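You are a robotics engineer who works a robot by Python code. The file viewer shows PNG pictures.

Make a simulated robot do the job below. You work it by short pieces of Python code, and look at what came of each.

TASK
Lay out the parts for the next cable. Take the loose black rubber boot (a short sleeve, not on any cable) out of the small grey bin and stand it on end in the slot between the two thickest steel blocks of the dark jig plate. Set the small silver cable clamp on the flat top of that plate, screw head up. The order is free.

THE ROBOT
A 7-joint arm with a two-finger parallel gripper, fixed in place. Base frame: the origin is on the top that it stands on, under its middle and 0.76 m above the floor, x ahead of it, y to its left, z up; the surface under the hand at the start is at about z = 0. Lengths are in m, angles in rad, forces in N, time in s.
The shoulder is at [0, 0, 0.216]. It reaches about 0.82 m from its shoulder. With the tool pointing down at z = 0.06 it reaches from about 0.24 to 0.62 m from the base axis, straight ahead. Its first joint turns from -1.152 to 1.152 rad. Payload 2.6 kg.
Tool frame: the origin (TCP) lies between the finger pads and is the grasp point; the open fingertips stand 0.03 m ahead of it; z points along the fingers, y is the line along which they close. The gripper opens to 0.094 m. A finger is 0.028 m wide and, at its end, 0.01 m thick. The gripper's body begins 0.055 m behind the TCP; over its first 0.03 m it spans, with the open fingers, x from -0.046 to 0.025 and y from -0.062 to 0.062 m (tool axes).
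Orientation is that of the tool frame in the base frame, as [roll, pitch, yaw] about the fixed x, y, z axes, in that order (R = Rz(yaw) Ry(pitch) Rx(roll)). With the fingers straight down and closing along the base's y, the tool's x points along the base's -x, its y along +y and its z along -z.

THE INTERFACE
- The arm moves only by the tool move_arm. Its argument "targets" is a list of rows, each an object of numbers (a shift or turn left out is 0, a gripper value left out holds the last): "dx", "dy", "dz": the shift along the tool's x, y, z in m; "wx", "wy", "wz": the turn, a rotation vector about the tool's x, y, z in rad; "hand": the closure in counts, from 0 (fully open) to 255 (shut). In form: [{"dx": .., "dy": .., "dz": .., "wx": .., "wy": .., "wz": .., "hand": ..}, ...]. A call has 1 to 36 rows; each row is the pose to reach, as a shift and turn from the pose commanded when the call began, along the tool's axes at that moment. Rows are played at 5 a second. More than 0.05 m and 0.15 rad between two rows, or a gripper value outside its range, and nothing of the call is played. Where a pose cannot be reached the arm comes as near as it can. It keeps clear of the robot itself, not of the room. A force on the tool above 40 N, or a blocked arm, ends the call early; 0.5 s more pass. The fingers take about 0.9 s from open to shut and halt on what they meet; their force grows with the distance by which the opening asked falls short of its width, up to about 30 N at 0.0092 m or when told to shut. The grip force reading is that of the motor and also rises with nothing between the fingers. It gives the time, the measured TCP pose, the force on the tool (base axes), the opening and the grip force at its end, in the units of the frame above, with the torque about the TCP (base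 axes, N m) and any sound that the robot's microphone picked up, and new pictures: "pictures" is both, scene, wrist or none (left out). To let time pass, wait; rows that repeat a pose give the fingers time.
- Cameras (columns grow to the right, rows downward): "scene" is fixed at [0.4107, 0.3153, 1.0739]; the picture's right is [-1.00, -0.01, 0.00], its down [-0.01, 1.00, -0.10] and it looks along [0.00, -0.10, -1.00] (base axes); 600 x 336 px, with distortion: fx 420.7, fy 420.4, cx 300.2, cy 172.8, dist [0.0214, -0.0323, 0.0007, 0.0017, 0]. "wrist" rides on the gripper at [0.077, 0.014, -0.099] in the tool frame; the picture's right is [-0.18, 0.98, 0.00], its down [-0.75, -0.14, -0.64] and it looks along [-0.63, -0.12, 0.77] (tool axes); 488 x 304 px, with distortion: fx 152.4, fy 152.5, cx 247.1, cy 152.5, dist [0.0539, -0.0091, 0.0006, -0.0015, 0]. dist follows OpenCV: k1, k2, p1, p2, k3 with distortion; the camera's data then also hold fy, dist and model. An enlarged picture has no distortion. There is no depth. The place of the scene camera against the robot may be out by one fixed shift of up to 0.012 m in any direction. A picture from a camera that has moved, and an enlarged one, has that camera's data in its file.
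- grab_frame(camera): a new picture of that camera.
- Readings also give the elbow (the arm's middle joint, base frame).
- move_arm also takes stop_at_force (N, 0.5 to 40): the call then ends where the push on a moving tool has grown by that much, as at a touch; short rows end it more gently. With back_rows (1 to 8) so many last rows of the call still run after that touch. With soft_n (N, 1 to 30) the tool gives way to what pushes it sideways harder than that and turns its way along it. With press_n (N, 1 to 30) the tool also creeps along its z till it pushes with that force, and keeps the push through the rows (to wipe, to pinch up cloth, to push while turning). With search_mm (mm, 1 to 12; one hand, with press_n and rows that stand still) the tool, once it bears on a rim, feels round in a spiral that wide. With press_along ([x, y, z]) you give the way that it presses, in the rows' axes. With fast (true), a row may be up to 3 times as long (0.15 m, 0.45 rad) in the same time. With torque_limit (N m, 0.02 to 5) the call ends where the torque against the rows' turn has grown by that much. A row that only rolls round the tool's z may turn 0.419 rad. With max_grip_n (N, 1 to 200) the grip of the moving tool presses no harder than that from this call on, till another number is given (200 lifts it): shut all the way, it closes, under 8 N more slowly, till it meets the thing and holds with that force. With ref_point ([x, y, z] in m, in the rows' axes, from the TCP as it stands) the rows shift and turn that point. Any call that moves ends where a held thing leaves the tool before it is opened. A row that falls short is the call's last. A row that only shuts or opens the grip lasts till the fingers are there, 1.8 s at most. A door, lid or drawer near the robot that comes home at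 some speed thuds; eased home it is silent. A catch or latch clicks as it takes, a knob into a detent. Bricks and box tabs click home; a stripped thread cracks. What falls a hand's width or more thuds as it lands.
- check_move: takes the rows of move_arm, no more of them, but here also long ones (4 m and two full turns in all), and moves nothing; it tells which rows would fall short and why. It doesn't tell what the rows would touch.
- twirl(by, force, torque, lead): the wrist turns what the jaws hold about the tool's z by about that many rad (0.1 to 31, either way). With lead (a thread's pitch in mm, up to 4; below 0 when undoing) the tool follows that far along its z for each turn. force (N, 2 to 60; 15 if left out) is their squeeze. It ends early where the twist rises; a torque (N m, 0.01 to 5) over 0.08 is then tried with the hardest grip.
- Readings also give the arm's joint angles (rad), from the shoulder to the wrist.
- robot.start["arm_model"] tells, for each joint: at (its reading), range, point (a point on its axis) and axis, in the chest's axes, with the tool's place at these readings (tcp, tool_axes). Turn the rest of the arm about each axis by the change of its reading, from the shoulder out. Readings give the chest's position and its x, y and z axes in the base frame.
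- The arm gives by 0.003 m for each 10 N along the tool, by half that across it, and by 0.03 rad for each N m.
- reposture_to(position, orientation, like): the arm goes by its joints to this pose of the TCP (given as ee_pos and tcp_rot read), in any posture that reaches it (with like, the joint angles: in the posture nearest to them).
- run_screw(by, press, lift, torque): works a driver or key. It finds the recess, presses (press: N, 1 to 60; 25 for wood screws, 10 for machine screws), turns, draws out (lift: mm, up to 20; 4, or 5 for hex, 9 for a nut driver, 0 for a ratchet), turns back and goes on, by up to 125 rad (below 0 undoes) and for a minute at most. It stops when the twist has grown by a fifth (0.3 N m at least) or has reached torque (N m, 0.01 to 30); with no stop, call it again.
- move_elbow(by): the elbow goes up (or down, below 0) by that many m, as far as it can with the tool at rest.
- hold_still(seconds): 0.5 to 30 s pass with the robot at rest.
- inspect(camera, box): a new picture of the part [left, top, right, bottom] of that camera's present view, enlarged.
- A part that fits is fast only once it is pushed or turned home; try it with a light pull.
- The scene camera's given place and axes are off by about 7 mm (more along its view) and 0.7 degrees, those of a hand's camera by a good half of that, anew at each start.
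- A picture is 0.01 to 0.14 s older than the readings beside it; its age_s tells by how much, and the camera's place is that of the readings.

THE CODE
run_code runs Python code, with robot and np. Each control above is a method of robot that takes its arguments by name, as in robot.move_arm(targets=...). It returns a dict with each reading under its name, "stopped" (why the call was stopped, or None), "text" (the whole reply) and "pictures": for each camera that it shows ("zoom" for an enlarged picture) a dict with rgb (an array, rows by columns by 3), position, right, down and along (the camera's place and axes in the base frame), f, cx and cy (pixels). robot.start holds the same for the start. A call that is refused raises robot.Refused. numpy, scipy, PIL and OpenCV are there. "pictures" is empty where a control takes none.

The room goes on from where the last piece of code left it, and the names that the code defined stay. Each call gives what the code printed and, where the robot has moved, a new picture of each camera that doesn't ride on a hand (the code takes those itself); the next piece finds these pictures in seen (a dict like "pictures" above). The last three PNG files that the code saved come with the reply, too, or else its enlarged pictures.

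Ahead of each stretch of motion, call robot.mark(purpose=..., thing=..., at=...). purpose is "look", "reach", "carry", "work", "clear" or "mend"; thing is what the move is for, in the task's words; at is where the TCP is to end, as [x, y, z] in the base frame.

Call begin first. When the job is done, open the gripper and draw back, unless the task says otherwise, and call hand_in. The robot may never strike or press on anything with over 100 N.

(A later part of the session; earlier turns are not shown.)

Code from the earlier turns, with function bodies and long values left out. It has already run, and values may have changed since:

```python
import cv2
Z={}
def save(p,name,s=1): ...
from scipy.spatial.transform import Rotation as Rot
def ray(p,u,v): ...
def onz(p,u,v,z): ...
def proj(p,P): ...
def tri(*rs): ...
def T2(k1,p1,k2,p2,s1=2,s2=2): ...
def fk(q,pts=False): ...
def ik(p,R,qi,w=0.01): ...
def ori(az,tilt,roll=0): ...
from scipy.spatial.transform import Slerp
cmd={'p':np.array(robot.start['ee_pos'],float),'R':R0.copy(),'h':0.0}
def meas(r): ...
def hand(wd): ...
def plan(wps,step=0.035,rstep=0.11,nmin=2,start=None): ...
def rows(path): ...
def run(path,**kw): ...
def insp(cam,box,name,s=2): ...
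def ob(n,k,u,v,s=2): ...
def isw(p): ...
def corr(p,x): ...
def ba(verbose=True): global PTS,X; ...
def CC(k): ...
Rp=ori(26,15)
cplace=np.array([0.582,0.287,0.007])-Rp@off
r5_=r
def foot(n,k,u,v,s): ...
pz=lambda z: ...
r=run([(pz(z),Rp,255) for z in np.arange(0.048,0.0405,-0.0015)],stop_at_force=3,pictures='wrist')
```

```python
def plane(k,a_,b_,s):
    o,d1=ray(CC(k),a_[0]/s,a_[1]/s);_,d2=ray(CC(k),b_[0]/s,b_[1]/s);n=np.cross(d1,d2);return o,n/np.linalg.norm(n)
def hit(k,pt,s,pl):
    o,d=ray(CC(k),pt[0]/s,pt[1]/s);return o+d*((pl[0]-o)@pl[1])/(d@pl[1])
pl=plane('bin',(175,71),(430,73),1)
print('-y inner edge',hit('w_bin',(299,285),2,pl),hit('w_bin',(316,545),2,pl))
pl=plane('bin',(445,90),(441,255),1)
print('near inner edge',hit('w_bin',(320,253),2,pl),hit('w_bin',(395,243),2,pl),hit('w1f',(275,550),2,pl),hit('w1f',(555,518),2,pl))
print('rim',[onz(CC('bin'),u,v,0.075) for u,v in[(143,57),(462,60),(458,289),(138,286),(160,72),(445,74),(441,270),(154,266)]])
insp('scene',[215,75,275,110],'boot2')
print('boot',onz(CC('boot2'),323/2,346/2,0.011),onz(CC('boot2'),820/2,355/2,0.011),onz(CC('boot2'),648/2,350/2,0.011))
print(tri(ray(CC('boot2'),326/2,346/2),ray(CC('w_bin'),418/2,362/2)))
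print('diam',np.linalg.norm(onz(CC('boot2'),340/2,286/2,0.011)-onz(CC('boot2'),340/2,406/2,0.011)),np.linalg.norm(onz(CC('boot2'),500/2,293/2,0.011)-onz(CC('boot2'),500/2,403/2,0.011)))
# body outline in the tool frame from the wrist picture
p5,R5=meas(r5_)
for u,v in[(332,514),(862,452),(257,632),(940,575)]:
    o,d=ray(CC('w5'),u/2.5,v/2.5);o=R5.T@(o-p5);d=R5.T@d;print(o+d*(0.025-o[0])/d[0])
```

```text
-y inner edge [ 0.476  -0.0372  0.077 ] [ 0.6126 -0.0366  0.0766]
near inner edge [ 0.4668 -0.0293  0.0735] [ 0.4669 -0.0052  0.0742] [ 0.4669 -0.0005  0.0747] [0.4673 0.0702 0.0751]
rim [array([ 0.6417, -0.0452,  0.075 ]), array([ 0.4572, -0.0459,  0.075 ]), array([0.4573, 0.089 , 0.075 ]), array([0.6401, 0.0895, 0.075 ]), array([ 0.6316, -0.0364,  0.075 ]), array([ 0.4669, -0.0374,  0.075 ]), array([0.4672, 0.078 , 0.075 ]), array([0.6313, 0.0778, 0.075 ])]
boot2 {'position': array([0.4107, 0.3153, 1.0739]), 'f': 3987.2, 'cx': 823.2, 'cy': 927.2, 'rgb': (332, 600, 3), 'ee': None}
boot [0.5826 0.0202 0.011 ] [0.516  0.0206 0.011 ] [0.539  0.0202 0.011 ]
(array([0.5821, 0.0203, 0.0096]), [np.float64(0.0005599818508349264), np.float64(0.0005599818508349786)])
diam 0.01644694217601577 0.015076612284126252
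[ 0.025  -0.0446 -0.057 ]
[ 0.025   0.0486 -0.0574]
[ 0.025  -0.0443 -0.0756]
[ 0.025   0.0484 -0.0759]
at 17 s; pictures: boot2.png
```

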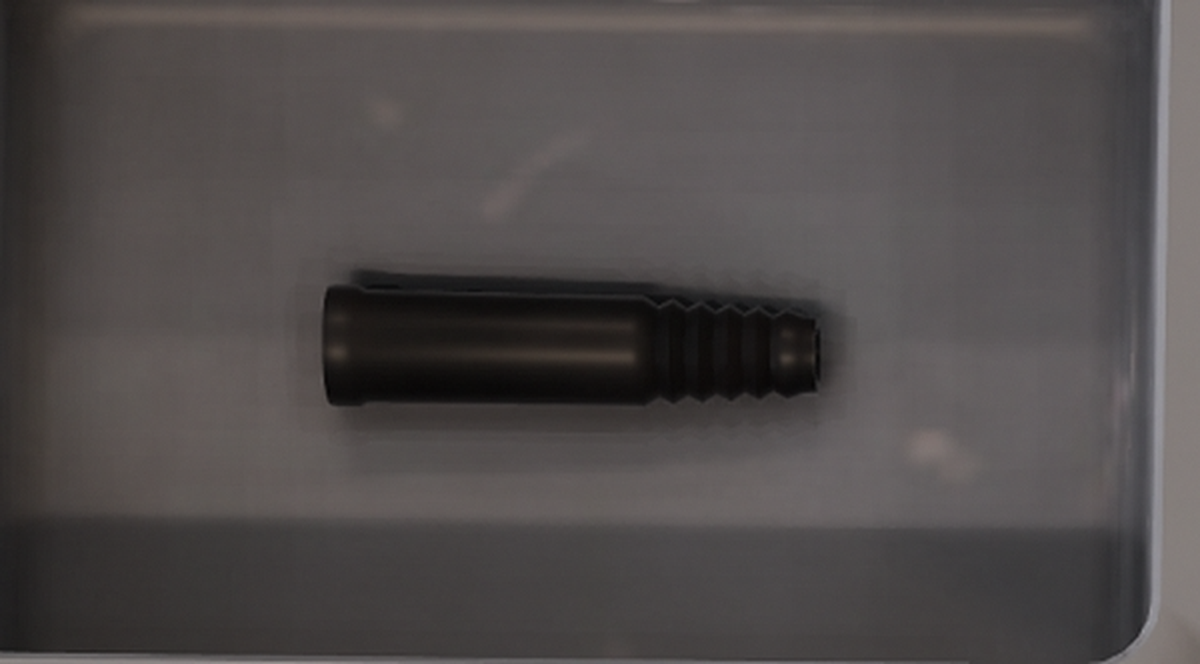

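```python
cmd['R']=Rp.copy()
p0=cmd['p'].copy()
robot.mark(purpose='clear',thing='small silver cable clamp',at=(p0+[0,0,0.05]).tolist())
r=run([(p0,Rp,hand(0.042))])
TH=30
Rb=ori(0,TH)
btip=np.array([0.540+0.014*np.cos(np.radians(TH)),0.0203,0.003+0.002+0.014*np.sin(np.radians(TH))]);bg=btip-0.03*Rb[:,2]
bh=bg+[-0.004,0,0.078]
h=hand(0.042)
path=plan([(p0+[-0.003,-0.002,0.045],Rp,h),(np.array([0.555,0.2,0.14]),ori(18,20),h),(np.array([0.54,0.08,0.148]),ori(5,28),h),(bh,Rb,h)],step=0.034)
print(bg,len(path),robot.check_move(targets=rows(path))['text'])
robot.mark(purpose='reach',thing='black rubber boot',at=bh.tolist())
r=run(path,pictures='wrist');r7_=r;Z['w7']=r['pictures']['wrist'];save(Z['w7'],'w7.png',2)
insp('wrist',[205,80,295,160],'w7c');insp('scene',[190,45,320,125],'s7');
```

```text
t: 17.4
ee_pos: [0.5748, 0.2848, 0.0441]
tcp_rot: [-3.14, 0.26, -2.685]
force: [0.7, 0.0, 0.0]
mean force: [0.22, -0.01, 0.09]
torque: [-0.01, -0.01, -0.01]
grip_width: 0.0417
grip_force: 0.0
joint angles: [-0.33, 1.141, 0.326, 0.826, -0.661, 1.119, -0.154]
elbow: [0.2735, 0.1043, 0.3202]
joints allow a turn about the tool's z of: [3.665, -2.967]
chest position: [0.0005, -0.0003, 0.216]
chest axes: [[1.0, 0.0, 0.0], [0.0, 1.0, 0.0], [0.0, 0.0, 1.0]]
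err [0. 0. 0.] [-0.0022  0.0009  0.0024]
[0.5371 0.0203 0.038 ] 12 every row is in reach
t: 20.2
ee_pos: [0.5342, 0.0178, 0.1152]
tcp_rot: [3.139, 0.519, -3.14]
force: [-0.7, 0.5, -0.4]
torque: [0.01, 0.04, 0.01]
grip_width: 0.0417
grip_force: 0.1
joint angles: [0.117, 0.541, 0.202, 1.744, -0.429, 0.419, 0.195]
elbow: [0.1852, -0.0179, 0.4673]
joints allow a turn about the tool's z of: [4.189, -3.665]
chest position: [0.0005, -0.0003, 0.216]
chest axes: [[1.0, 0.0, 0.0], [0.0, 1.0, 0.0], [0.0, 0.0, 1.0]]
err [ 0.0011 -0.0025 -0.0008] [0.0022 0.0046 0.0029]
w7c {'position': array([0.4165, 0.0311, 0.163 ]), 'f': 593.3, 'cx': 232.4, 'cy': 278.9, 'rgb': (308, 488, 3), 'ee': None}
s7 {'position': array([0.4107, 0.3153, 1.0739]), 'f': 1746.5, 'cx': 487.5, 'cy': 530.2, 'rgb': (332, 600, 3), 'ee': None}
at 20 s; pictures: scene, w7.png, w7c.png, s7.png
```

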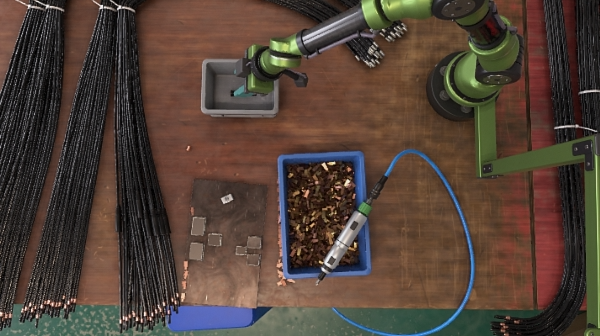

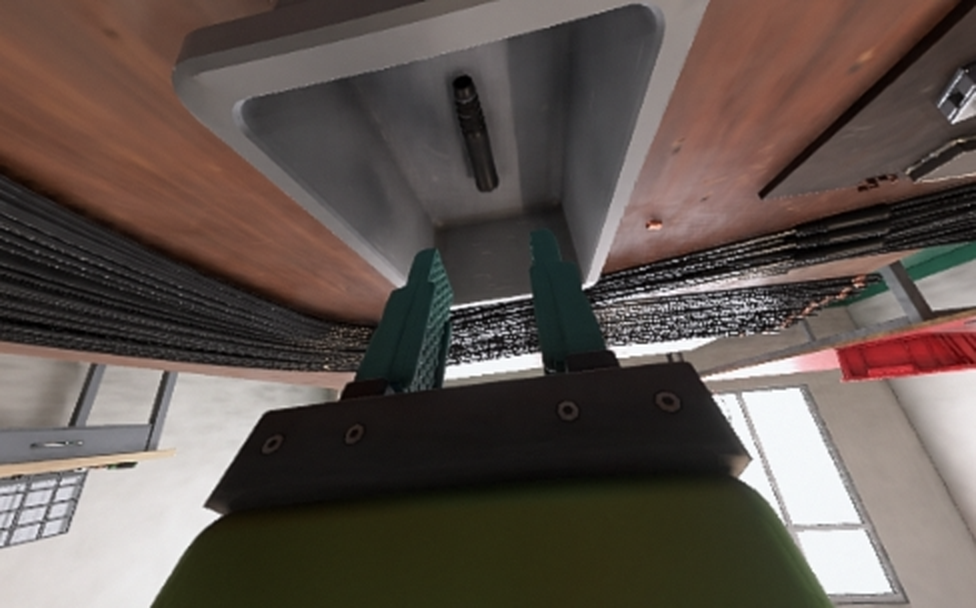

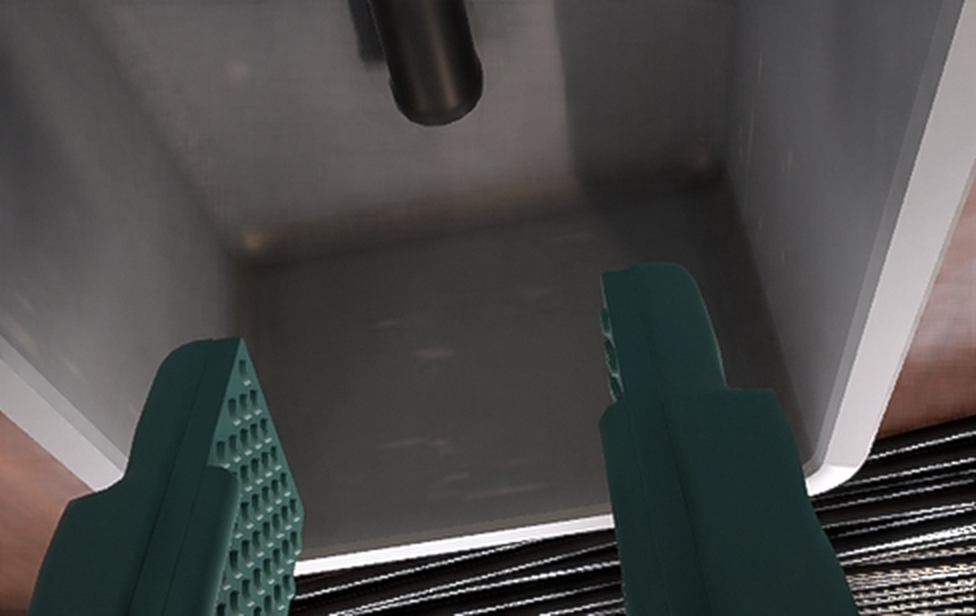

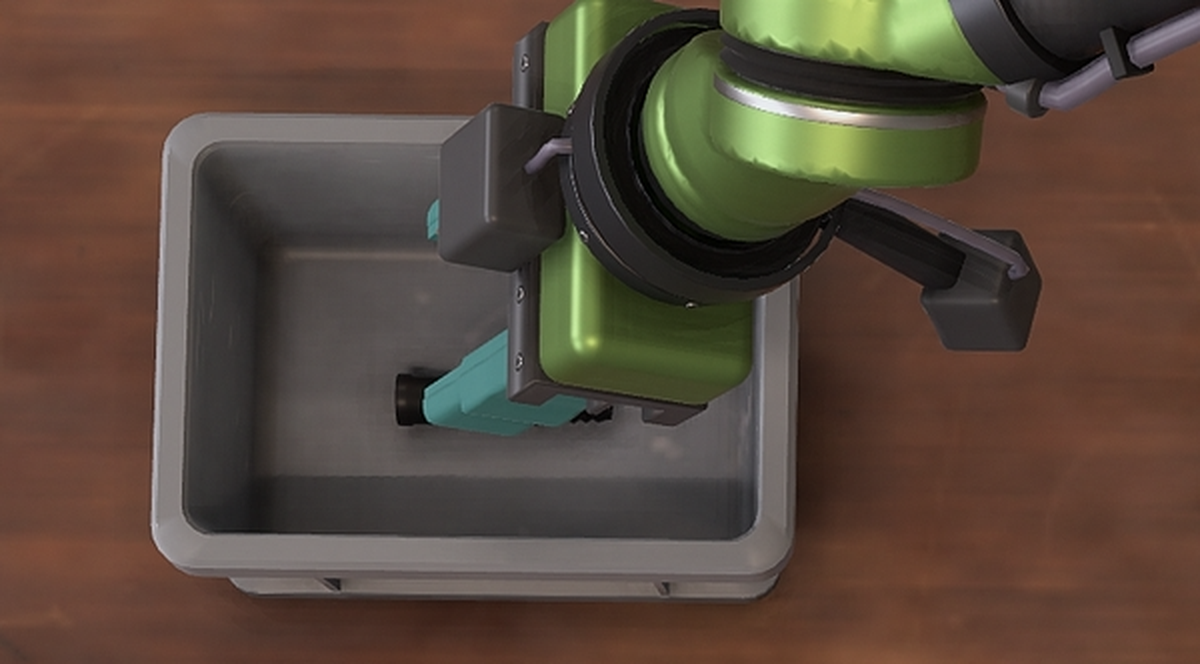

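```python
p=insp('wrist',[210,30,265,102],'w7d',3)
C=CC('w7d');im=cv2.resize(p['rgb'].astype(np.uint8),None,fx=3,fy=3,interpolation=cv2.INTER_CUBIC)
im=np.clip(255*(im/255.)**0.6,0,255).astype(np.uint8)
def circ(im,C,c,ax,rad,s,col=(255,0,0)):
    ax=np.array(ax,float)/np.linalg.norm(ax);u=np.cross(ax,[0.3,0.5,0.8]);u/=np.linalg.norm(u);v=np.cross(ax,u)
    for t in np.linspace(0,2*np.pi,40):
        q=(proj(C,np.array(c)+rad*(np.cos(t)*u+np.sin(t)*v))+0.5)*s-0.5;cv2.circle(im,(int(round(q[0])),int(round(q[1]))),1,col,-1)
for x,rad in[(0.582,0.0082),(0.540,0.0075),(0.5162,0.005)]: circ(im,C,[x,0.0203,0.011],[1,0,0],rad,3)
save(im,'w7d.png')
```

```text
w7d {'position': array([0.4165, 0.0311, 0.163 ]), 'f': 680.8, 'cx': 286.1, 'cy': 531.6, 'rgb': (308, 488, 3), 'ee': None}
at 20 s; pictures: w7d.png
```

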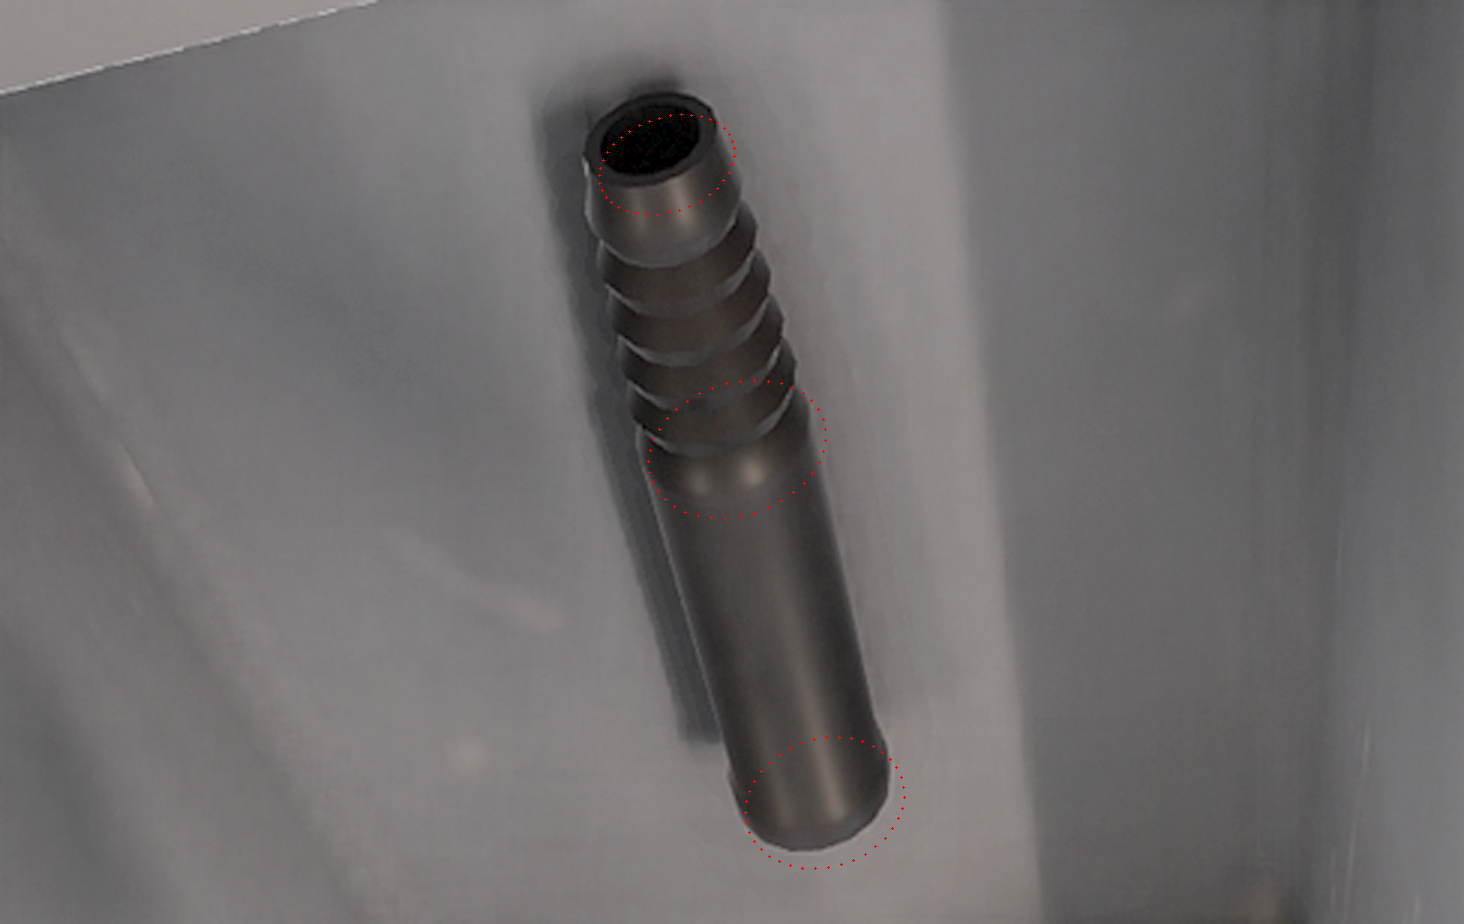

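```python
print(tri(ray(CC('w7d'),650/3,138/3),ray(CC('boot2'),818/2,355/2)))
print(tri(ray(CC('w7d'),808/3,783/3),ray(CC('boot2'),326/2,346/2)))
slot=(PTS['A_ll']+PTS['A_sl']+PTS['B_ls']+PTS['B_ss'])/4;print(slot)
for az in(30,40,50):
    Rs_=ori(az,90-TH,180);ps=np.r_[slot[:2],0.008]-Rs_@(Rb.T@(np.array([0.582,0.02,0.01])-bg))
    st={'p':bg+[0,0,0.12],'R':Rb,'h':0}
    pa=[(st['p'],Rb,100)]+[(p,R,100) for p,R,_ in plan([(np.r_[ps[:2]-0.03,0.16],Rs_,0),(ps,Rs_,0)],start=st,rstep=0.13)]
    print(az,ps,len(pa),Rot.from_matrix(Rb.T@Rs_).as_rotvec(),robot.check_move(targets=rows(pa))['text'])
```

```text
(array([0.5167, 0.0194, 0.0072]), [np.float64(0.00014144673437324905), np.float64(0.0001414467343732042)])
(array([0.5828, 0.0191, 0.0076]), [np.float64(0.00017270508659958766), np.float64(0.00017270508659966791)])
[0.6521 0.3871 0.0203]
30 [0.628  0.3729 0.0529] 28 [-0.7053  0.5163  2.6322] every row is in reach
40 [0.6309 0.3689 0.0529] 27 [-0.665   0.6613  2.4818] every row is in reach
50 [0.6344 0.3655 0.0529] 26 [-0.623   0.7937  2.3251] every row is in reach
at 20 s; pictures: scene
```

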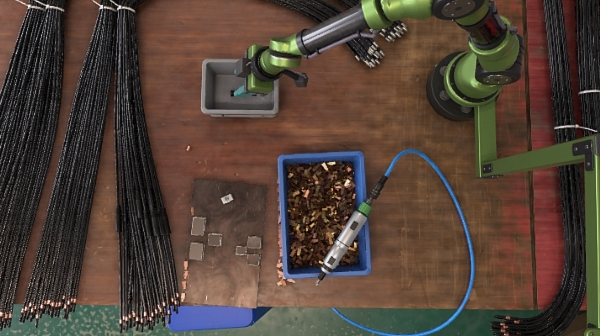

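```python
btip=np.array([0.541+0.014*np.cos(np.radians(TH)),0.0195,0.003+0.014*np.sin(np.radians(TH))]);bg=btip-0.03*Rb[:,2]
robot.mark(purpose='reach',thing='black rubber boot',at=bg.tolist())
h=hand(0.036)
r=run(plan([(bg+[0,0,0.04],Rb,h),(bg+[0,0,0.009],Rb,h)],step=0.02))
if not r['stopped']:
    r=run([(bg+[0,0,z],Rb,h) for z in(0.005,0.002,0)],stop_at_force=3,pictures='wrist');r8_=r
    save(r['pictures']['wrist'],'w8.png',2);insp('scene',[215,65,295,115],'s8')
```

```text
t: 21.9
ee_pos: [0.5392, 0.0178, 0.0453]
tcp_rot: [3.138, 0.525, 3.14]
force: [-0.3, 0.0, -0.2]
torque: [0.0, 0.0, -0.02]
grip_width: 0.0364
grip_force: 0.1
joint angles: [0.028, 0.689, 0.089, 1.754, -0.429, 0.213, 0.325]
elbow: [0.219, -0.0037, 0.4358]
joints allow a turn about the tool's z of: [4.189, -3.84]
chest position: [0.0005, -0.0003, 0.216]
chest axes: [[1.0, 0.0, 0.0], [0.0, 1.0, 0.0], [0.0, 0.0, 1.0]]
err [ 0.0011 -0.0017  0.0003] [ 0.0031 -0.0014  0.0002]
t: 22.8
ee_pos: [0.54, 0.0178, 0.0369]
tcp_rot: [3.138, 0.525, 3.14]
force: [-0.2, 0.0, 1.1]
torque: [-0.04, 0.03, -0.02]
grip_width: 0.0364
grip_force: 0.1
joint angles: [0.021, 0.709, 0.077, 1.756, -0.426, 0.19, 0.335]
elbow: [0.2248, -0.0005, 0.4311]
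joints allow a turn about the tool's z of: [4.189, -4.014]
chest position: [0.0005, -0.0003, 0.216]
chest axes: [[1.0, 0.0, 0.0], [0.0, 1.0, 0.0], [0.0, 0.0, 1.0]]
err [ 0.0019 -0.0017  0.0009] [ 0.0031 -0.0014  0.0002]
s8 {'position': array([0.4107, 0.3153, 1.0739]), 'f': 2794.4, 'cx': 600.3, 'cy': 716.1, 'rgb': (332, 600, 3), 'ee': None}
at 23 s; pictures: scene, w8.png, s8.png
```

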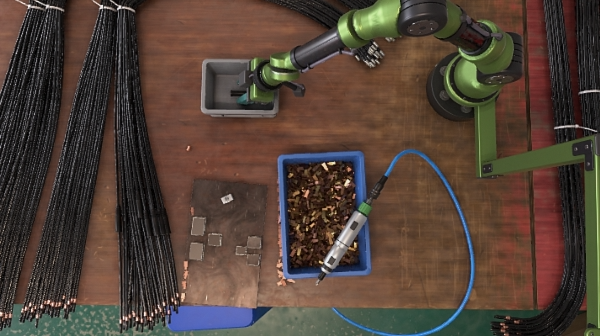

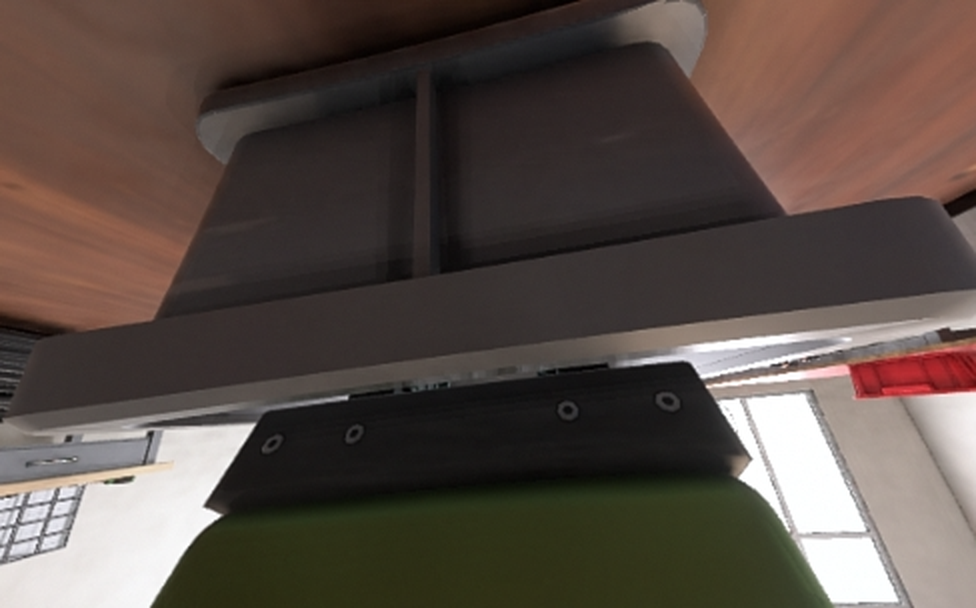

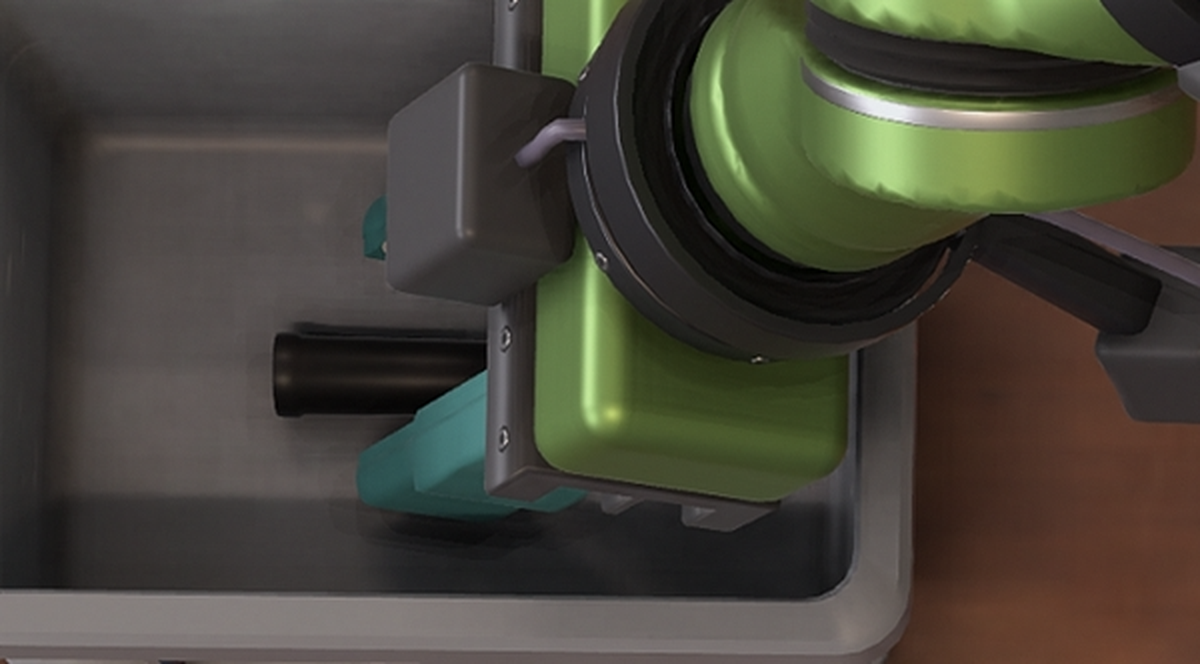

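```python
bg2=bg+[-0.0015,0.001,-0.001]
r=run([(bg2,Rb,hand(0.03)),(bg2,Rb,255)],max_grip_n=20);r9_=r
insp('scene',[215,65,295,115],'s9');
```

```text
t: 24.8
ee_pos: [0.5377, 0.0194, 0.0365]
tcp_rot: [3.138, 0.528, -3.141]
force: [2.0, -0.4, 4.3]
torque: [0.0, 0.01, -0.05]
grip_width: 0.0129
grip_force: 18.2
joint angles: [0.003, 0.703, 0.063, 1.766, -0.422, 0.178, 0.347]
elbow: [0.2219, 0.0009, 0.4353]
joints allow a turn about the tool's z of: [4.189, -4.014]
chest position: [0.0005, -0.0003, 0.216]
chest axes: [[1.0, 0.0, 0.0001], [0.0, 1.0, 0.0], [-0.0001, 0.0, 1.0]]
err [ 0.0011 -0.0011  0.0015] [ 0.0031 -0.0044  0.0024]
s9 {'position': array([0.4107, 0.3153, 1.0739]), 'f': 2794.4, 'cx': 600.3, 'cy': 716.1, 'rgb': (332, 600, 3), 'ee': None}
at 25 s; pictures: scene, s9.png
```

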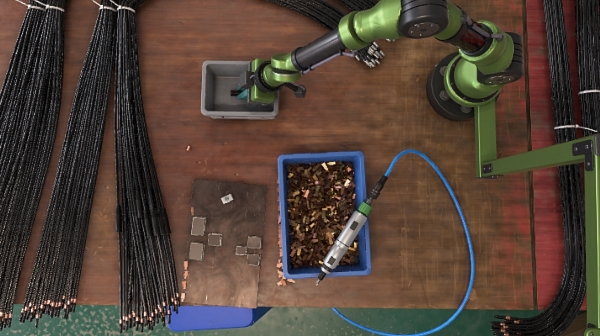

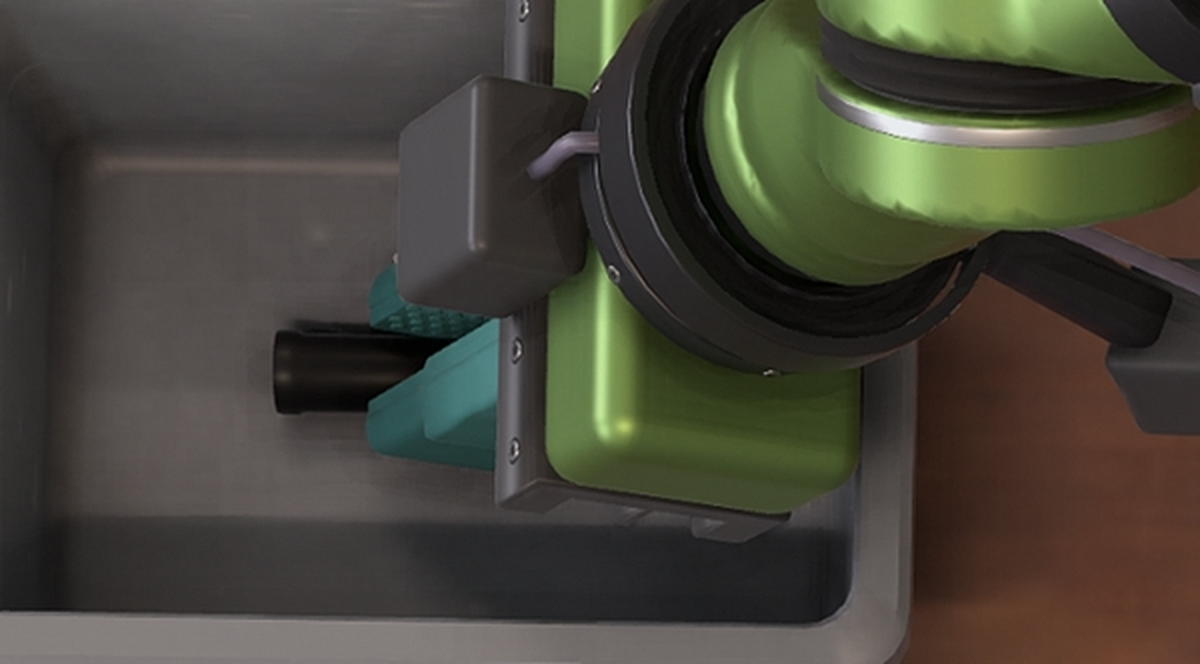

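```python
p9,R9=meas(r9_)
we=onz(CC('s9'),277/2,372/2,0.0115);print('wide end',we)
bend=R9.T@(np.array([0.5828,p9[1],0.0115])-p9);bax=R9.T@np.array([np.cos(0.015),0,np.sin(0.015)]);bax[1]=0;bend[1]=0;print(bend,bax)
AZ=35
tilt=np.degrees(np.arccos(bax[2]));print(tilt)
Rs_=ori(AZ,tilt,180);print(Rs_@bax)
ps=np.r_[slot[:2],0.008]-Rs_@bend;sh=ps+[0,0,0.032]
sl=Slerp([0,1],Rot.from_matrix([Rb,Rs_]));S=lambda t:sl(t).as_matrix()
path=plan([(bg2+[-0.002,0.001,0.045],Rb,255),(bg2+[-0.002,0.004,0.10],Rb,255),(np.array([0.545,0.10,0.185]),S(0.3),255),(np.array([0.585,0.25,0.18]),S(0.7),255),(sh+[-0.008,-0.015,0.035],S(0.97),255),(sh,Rs_,255)],step=0.03,rstep=0.135)
print(ps,len(path),robot.check_move(targets=rows(path))['text'])
q=np.array(r9_['joint angles'])
for p,R,_ in path:
    q,e=ik(p,R,q);P=fk(q,1)[2];print(p,'cam',(p+R@[0.085,0.016,-0.105])[2].round(3),'q',q.round(2),'elb',P[3].round(2))
```

```text
wide end [0.5818 0.0198 0.0115]
[-0.0264  0.      0.0443] [-0.8713  0.      0.4908]
60.607619217254324
[ 0.  0. -1.]
[0.6311 0.3724 0.0527] 27 every row is in reach
[0.536  0.0206 0.045 ] cam 0.093 q [ 0.01  0.68  0.08  1.77 -0.43  0.21  0.33] elb [ 0.22 -0.    0.44]
[0.5349 0.0211 0.0666] cam 0.115 q [ 0.03  0.63  0.11  1.77 -0.43  0.27  0.3 ] elb [ 0.21 -0.    0.45]
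[0.5346 0.0221 0.0969] cam 0.145 q [ 0.06  0.57  0.15  1.76 -0.43  0.35  0.24] elb [ 0.19 -0.01  0.46]
[0.5346 0.0236 0.1276] cam 0.176 q [ 0.09  0.52  0.18  1.73 -0.42  0.45  0.19] elb [ 0.18 -0.01  0.47]
[0.5348 0.027  0.1433] cam 0.195 q [ 0.11  0.5   0.21  1.7  -0.37  0.52  0.18] elb [ 0.17 -0.01  0.48]
[0.5356 0.0347 0.1555] cam 0.213 q [ 0.13  0.49  0.24  1.66 -0.31  0.6   0.2 ] elb [ 0.17 -0.02  0.48]
[0.537  0.0459 0.1661] cam 0.229 q [ 0.13  0.49  0.25  1.63 -0.26  0.66  0.25] elb [ 0.17 -0.02  0.48]
[0.5388 0.0596 0.1746] cam 0.244 q [ 0.12  0.49  0.26  1.59 -0.21  0.71  0.32] elb [ 0.17 -0.01  0.48]
[0.541  0.0747 0.1808] cam 0.256 q [ 0.11  0.5   0.26  1.56 -0.17  0.75  0.4 ] elb [ 0.17 -0.01  0.47]
[0.5434 0.09   0.1843] cam 0.266 q [ 0.09  0.51  0.26  1.53 -0.11  0.76  0.48] elb [ 0.18 -0.01  0.47]
[0.5458 0.1046 0.185 ] cam 0.274 q [ 0.08  0.53  0.26  1.52 -0.06  0.76  0.57] elb [ 0.18 -0.01  0.47]
[0.5489 0.12   0.1849] cam 0.28 q [0.06 0.54 0.27 1.5  0.   0.75 0.66] elb [ 0.18 -0.    0.47]
[0.5528 0.1367 0.1846] cam 0.286 q [0.04 0.56 0.27 1.49 0.06 0.73 0.76] elb [ 0.19 -0.    0.46]
[0.5572 0.1544 0.1842] cam 0.291 q [0.02 0.58 0.26 1.47 0.12 0.7  0.86] elb [0.19 0.   0.46]
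[0.5622 0.1728 0.1837] cam 0.296 q [-0.01  0.6   0.26  1.46  0.19  0.67  0.96] elb [0.2  0.01 0.46]
[0.5676 0.1917 0.183 ] cam 0.3 q [-0.04  0.62  0.26  1.44  0.25  0.62  1.06] elb [0.2  0.01 0.45]
[0.5732 0.2108 0.1822] cam 0.303 q [-0.07  0.64  0.26  1.43  0.32  0.57  1.17] elb [0.21 0.02 0.45]
[0.5789 0.2298 0.1812] cam 0.306 q [-0.1   0.67  0.25  1.41  0.39  0.52  1.27] elb [0.21 0.03 0.44]
[0.5846 0.2486 0.1801] cam 0.307 q [-0.13  0.69  0.25  1.39  0.46  0.46  1.37] elb [0.22 0.04 0.44]
[0.5906 0.2678 0.177 ] cam 0.306 q [-0.17  0.72  0.24  1.37  0.54  0.39  1.47] elb [0.22 0.04 0.43]
[0.5972 0.2884 0.17  ] cam 0.3 q [-0.21  0.76  0.24  1.34  0.62  0.31  1.57] elb [0.23 0.06 0.42]
[0.6043 0.3091 0.1597] cam 0.29 q [-0.25  0.82  0.25  1.3   0.7   0.23  1.66] elb [0.24 0.07 0.41]
[0.6114 0.3289 0.1467] cam 0.277 q [-0.27  0.88  0.27  1.26  0.79  0.13  1.74] elb [0.24 0.08 0.39]
[0.6183 0.3464 0.1318] cam 0.261 q [-0.29  0.95  0.31  1.21  0.86  0.03  1.81] elb [0.25 0.08 0.37]
[0.6246 0.3606 0.1148] cam 0.242 q [-0.29  1.03  0.38  1.15  0.91 -0.06  1.87] elb [0.26 0.09 0.35]
[0.6291 0.369  0.095 ] cam 0.221 q [-0.28  1.1   0.43  1.11  0.9  -0.12  1.9 ] elb [0.27 0.09 0.33]
[0.6311 0.3724 0.0847] cam 0.21 q [-0.28  1.14  0.46  1.08  0.89 -0.15  1.91] elb [0.28 0.09 0.32]
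at 25 s; pictures: scene
```

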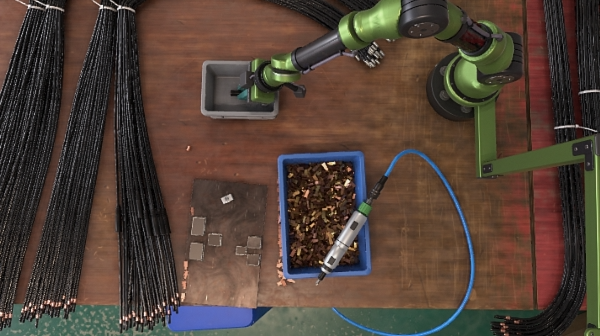

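```python
robot.mark(purpose='carry',thing='black rubber boot',at=ps.tolist())
r=run(path,pictures='wrist');r10_=r;Z['w10']=r['pictures']['wrist'];save(Z['w10'],'w10.png',2)
insp('wrist',[195,85,300,175],'w10c',3);insp('scene',[175,205,245,260],'s10');
```

```text
t: 30.7
ee_pos: [0.6311, 0.3702, 0.0842]
tcp_rot: [-3.141, -1.057, 0.614]
force: [0.2, -0.7, -0.4]
torque: [0.01, 0.05, 0.02]
grip_width: 0.0129
grip_force: 17.9
joint angles: [-0.258, 1.143, 0.49, 1.091, 0.897, -0.161, 1.88]
elbow: [0.2785, 0.0879, 0.3207]
joints allow a turn about the tool's z of: [2.443, -6.283]
chest position: [0.0005, -0.0003, 0.216]
chest axes: [[1.0, 0.0, 0.0], [0.0, 1.0, 0.0], [0.0, 0.0, 1.0]]
err [ 0.     -0.0022 -0.0005] [-0.0002  0.0008  0.0037]
w10c {'position': array([0.5986, 0.33  , 0.1995]), 'f': 526.2, 'cx': 242.2, 'cy': 230.7, 'rgb': (308, 488, 3), 'ee': None}
s10 {'position': array([0.4107, 0.3153, 1.0739]), 'f': 2538.4, 'cx': 843.9, 'cy': -194.1, 'rgb': (332, 600, 3), 'ee': None}
at 31 s; pictures: scene, w10.png, w10c.png, s10.png
```

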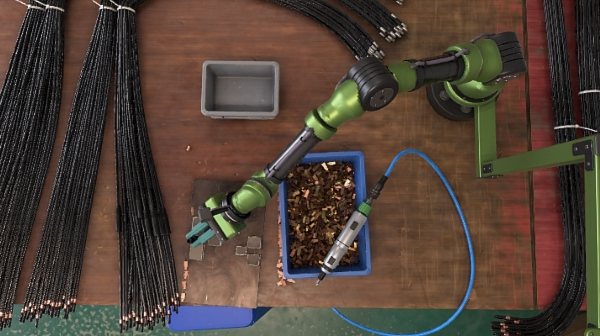

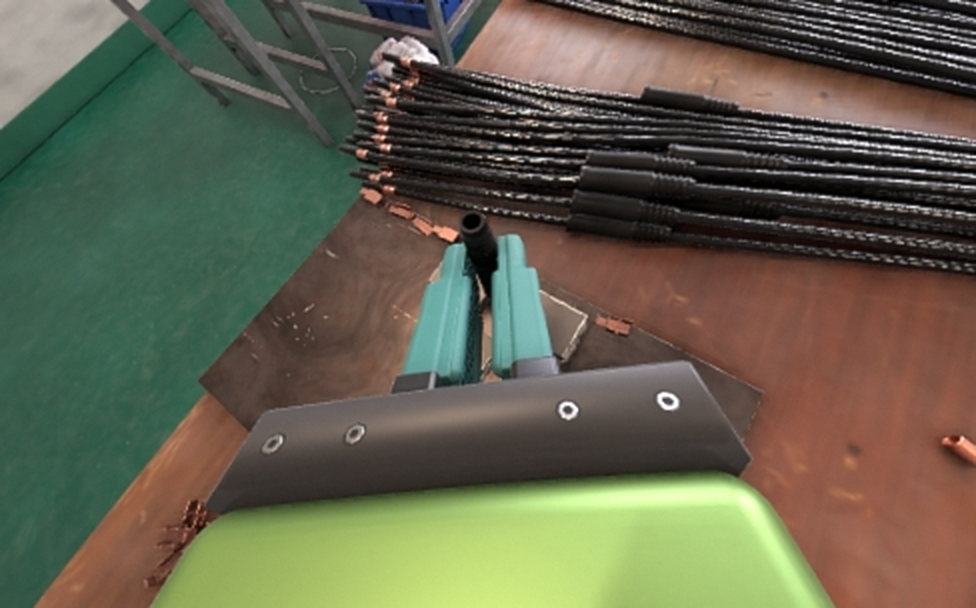

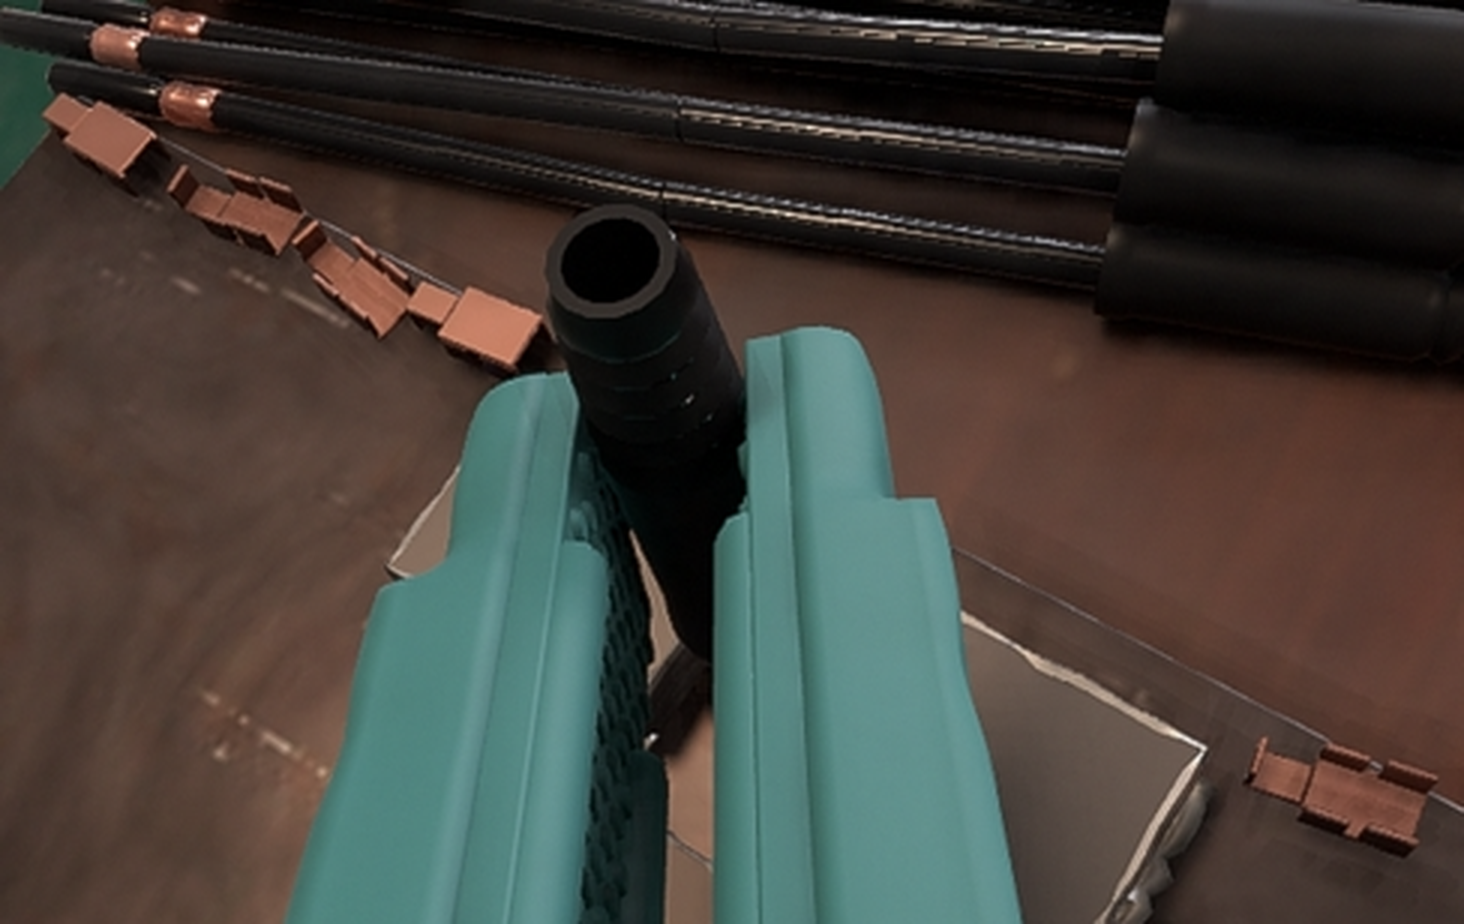

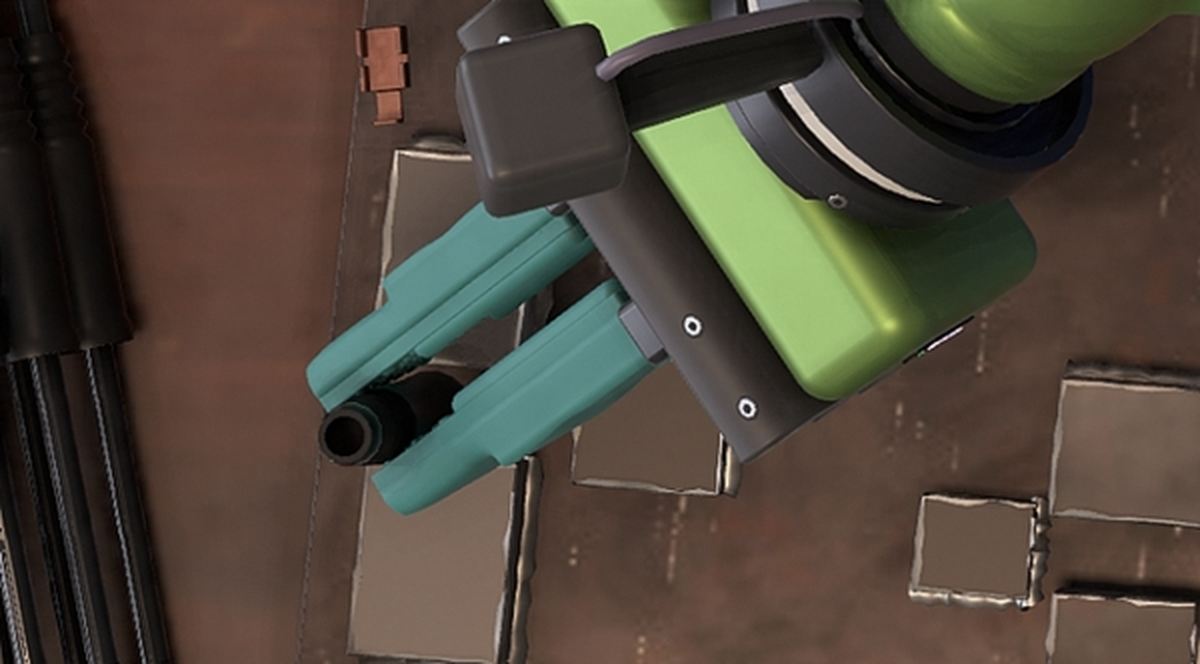

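```python
p10,R10=meas(r10_)
bot=p10+R10@bend;ax=R10@bax;print('model bottom',bot,'axis',ax,'top',bot-0.066*ax)
print('top tri',tri(ray(CC('w10c'),610/3,261/3),ray(CC('s10'),345/2,437/2)))
print('A_ls',onz(CC('w10c'),1207/3,747/3,0.020),PTS['A_ls'],'B_sl',onz(CC('w10c'),387/3,568/3,0.020),PTS['B_sl'],'B_ss',onz(CC('w10c'),648/3,745/3,0.020),PTS['B_ss'])
def overlay(k,s,bot,ax,g=0.5):
    C=CC(k);im=cv2.resize(Z[k]['rgb'].astype(np.uint8),None,fx=s,fy=s,interpolation=cv2.INTER_CUBIC)
    im=np.clip(255*(im/255.)**g,0,255).astype(np.uint8)
    circ(im,C,bot,ax,0.0082,s);circ(im,C,bot-0.066*ax,ax,0.005,s)
    for b in 'AB':
        pts=np.array([(proj(C,np.r_[PTS[b+'_'+c][:2],0.020])+0.5)*s-0.5 for c in('ss','sl','ll','ls')]).round().astype(np.int32)
        cv2.polylines(im,[pts],True,(255,255,0),1)
    save(im,k+'_o.png')
overlay('w10c',3,bot,ax)
insp('scene',[185,228,215,250],'s10b');overlay('s10b',2,bot,ax)
```

```text
model bottom [0.652  0.385  0.0395] axis [-0.0008 -0.0002 -1.    ] top [0.6521 0.385  0.1055]
top tri (array([0.6528, 0.3865, 0.0995]), [np.float64(0.0010868008931726476), np.float64(0.001086800893172541)])
A_ls [0.6651 0.3327 0.02  ] [0.6637 0.3348 0.0202] B_sl [0.6416 0.4355 0.02  ] [0.6402 0.4378 0.0201] B_ss [0.6361 0.3917 0.02  ] [0.6371 0.3973 0.0205]
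s10b {'position': array([0.4107, 0.3153, 1.0739]), 'f': 6346.0, 'cx': 1810.6, 'cy': -832.4, 'rgb': (332, 600, 3), 'ee': None}
at 31 s; pictures: w10c_o.png, s10b.png, s10b_o.png
```

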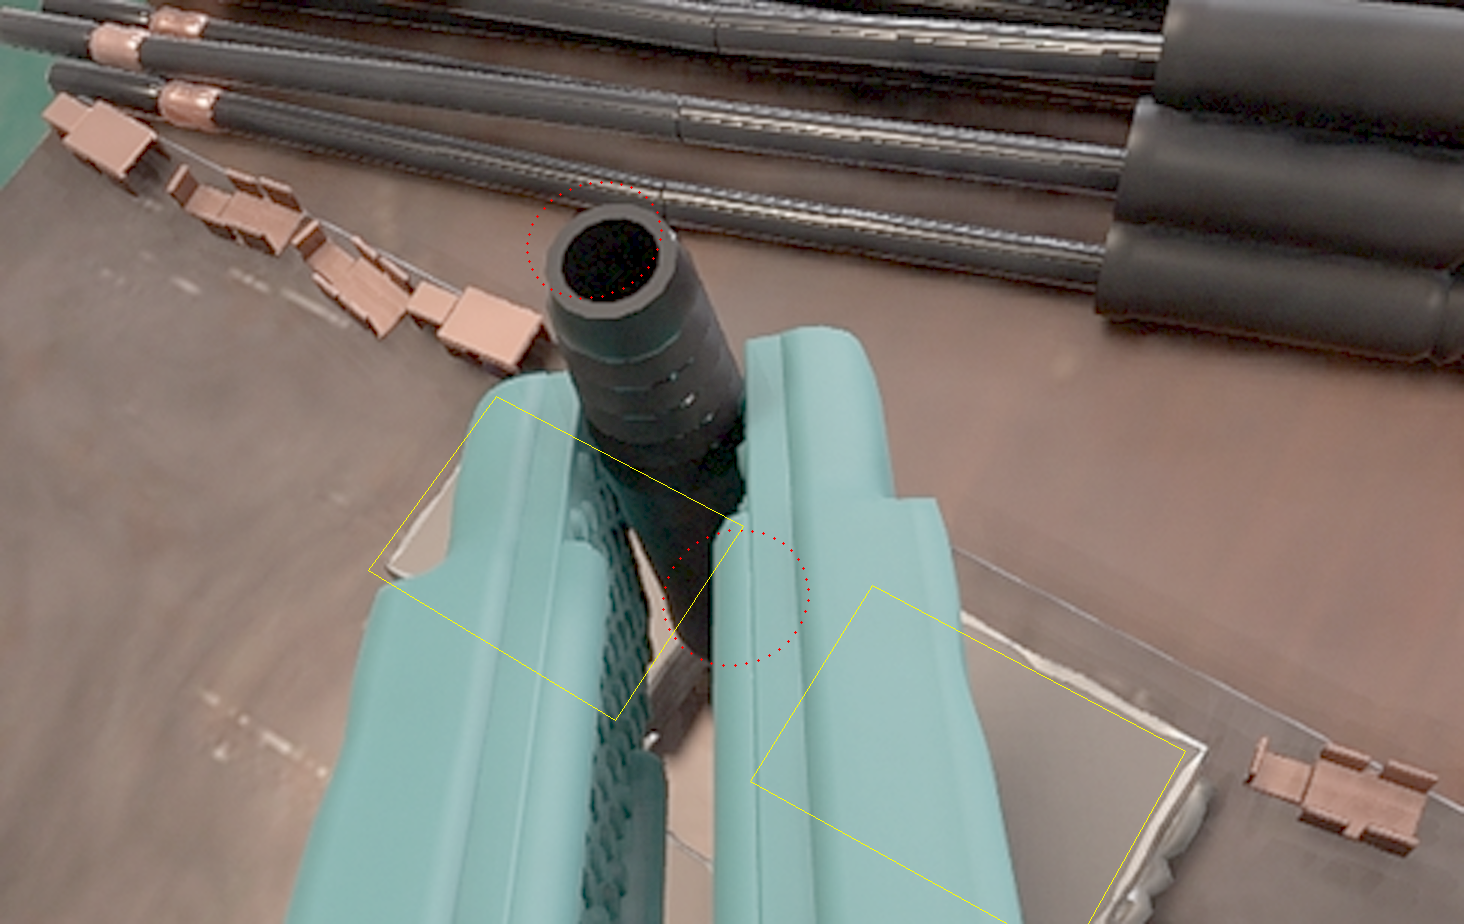

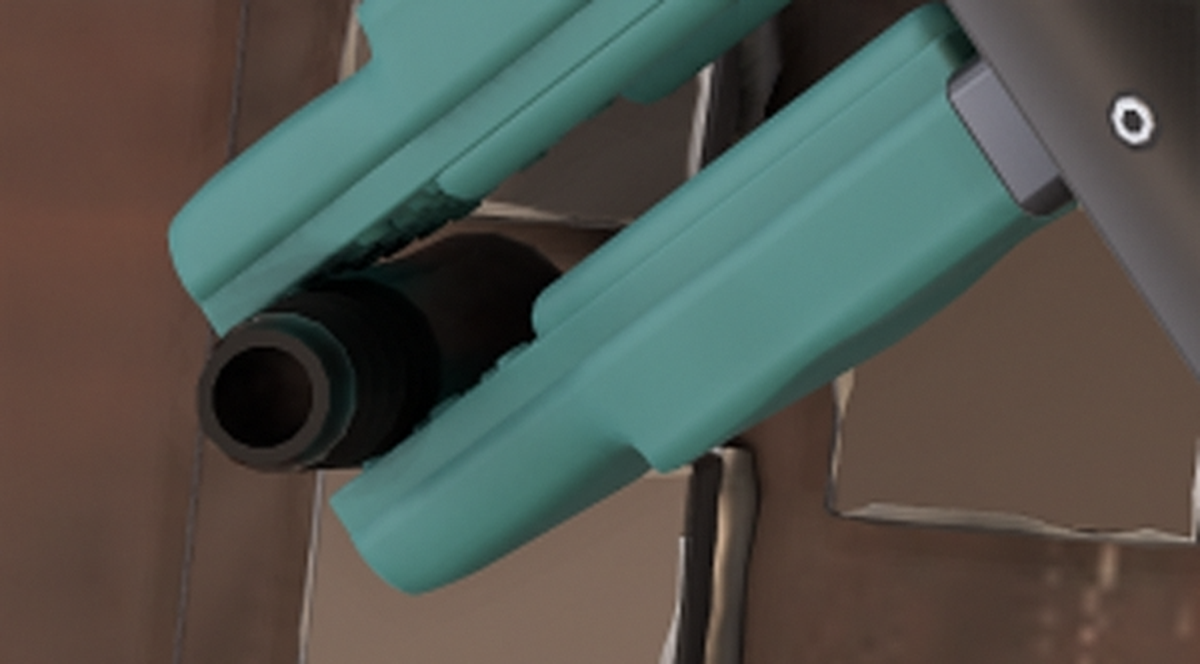

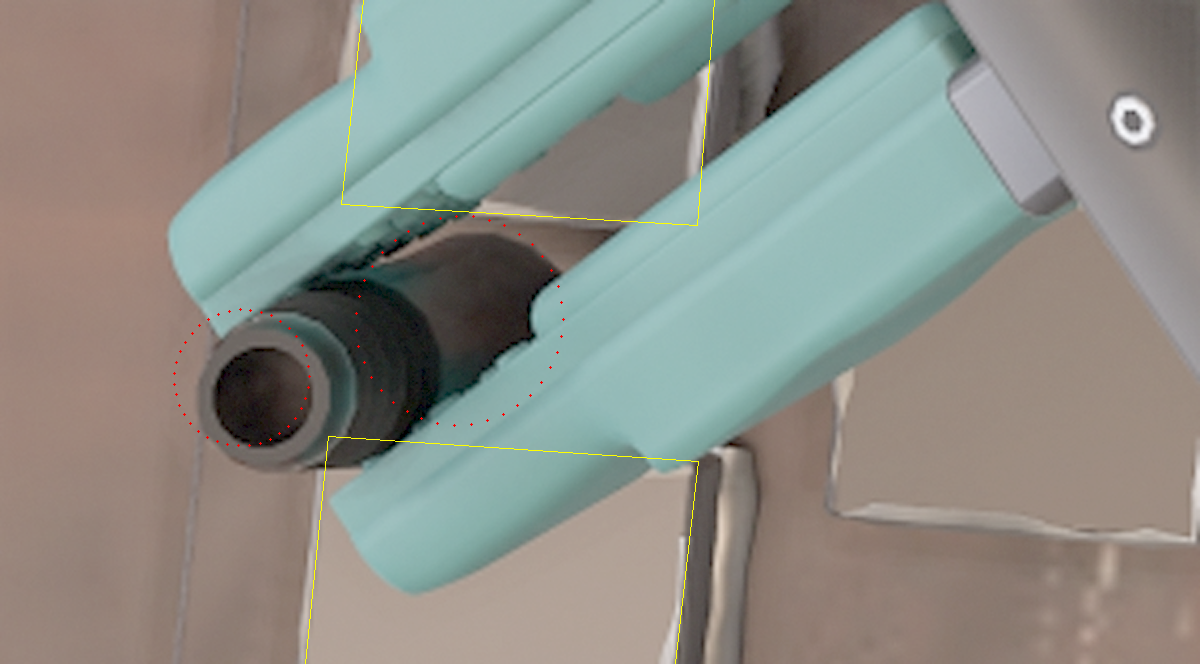

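```python
goal=np.array([0.6316,0.3706])
c1=np.array([0.6314,0.3718])
robot.mark(purpose='carry',thing='black rubber boot',at=[*goal,0.0527])
r=run([(np.r_[c1,z],Rs_,255) for z in(0.080,0.074,0.070,0.069)]);r11_=r
p11,R11=meas(r);bot=p11+R11@bend;ax=R11@bax;print(bot,ax)
insp('scene',[185,228,215,250],'s11');insp('wrist',[195,85,300,175],'w11',3);overlay('s11',2,bot,ax);overlay('w11',3,bot,ax)
```

```text
t: 31.8
ee_pos: [0.6311, 0.3715, 0.0688]
tcp_rot: [3.138, -1.054, 0.616]
force: [0.8, 0.4, 0.1]
torque: [0.01, 0.01, -0.02]
grip_width: 0.0129
grip_force: 17.4
joint angles: [-0.251, 1.182, 0.511, 1.075, 0.813, -0.176, 1.939]
elbow: [0.2836, 0.0859, 0.3117]
joints allow a turn about the tool's z of: [2.443, -6.283]
chest position: [0.0005, -0.0003, 0.216]
chest axes: [[1.0, 0.0, 0.0], [0.0, 1.0, 0.0], [0.0, 0.0, 1.0]]
err [-0.0003 -0.0003 -0.0002] [-0.0036  0.0021  0.002 ]
[0.652  0.3861 0.024 ] [-0.0021 -0.0036 -1.    ]
s11 {'position': array([0.4107, 0.3153, 1.0739]), 'f': 6346.0, 'cx': 1810.6, 'cy': -832.4, 'rgb': (332, 600, 3), 'ee': None}
w11 {'position': array([0.5982, 0.3307, 0.1852]), 'f': 526.2, 'cx': 242.2, 'cy': 230.7, 'rgb': (308, 488, 3), 'ee': None}
at 32 s; pictures: scene, w11.png, s11_o.png, w11_o.png
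```

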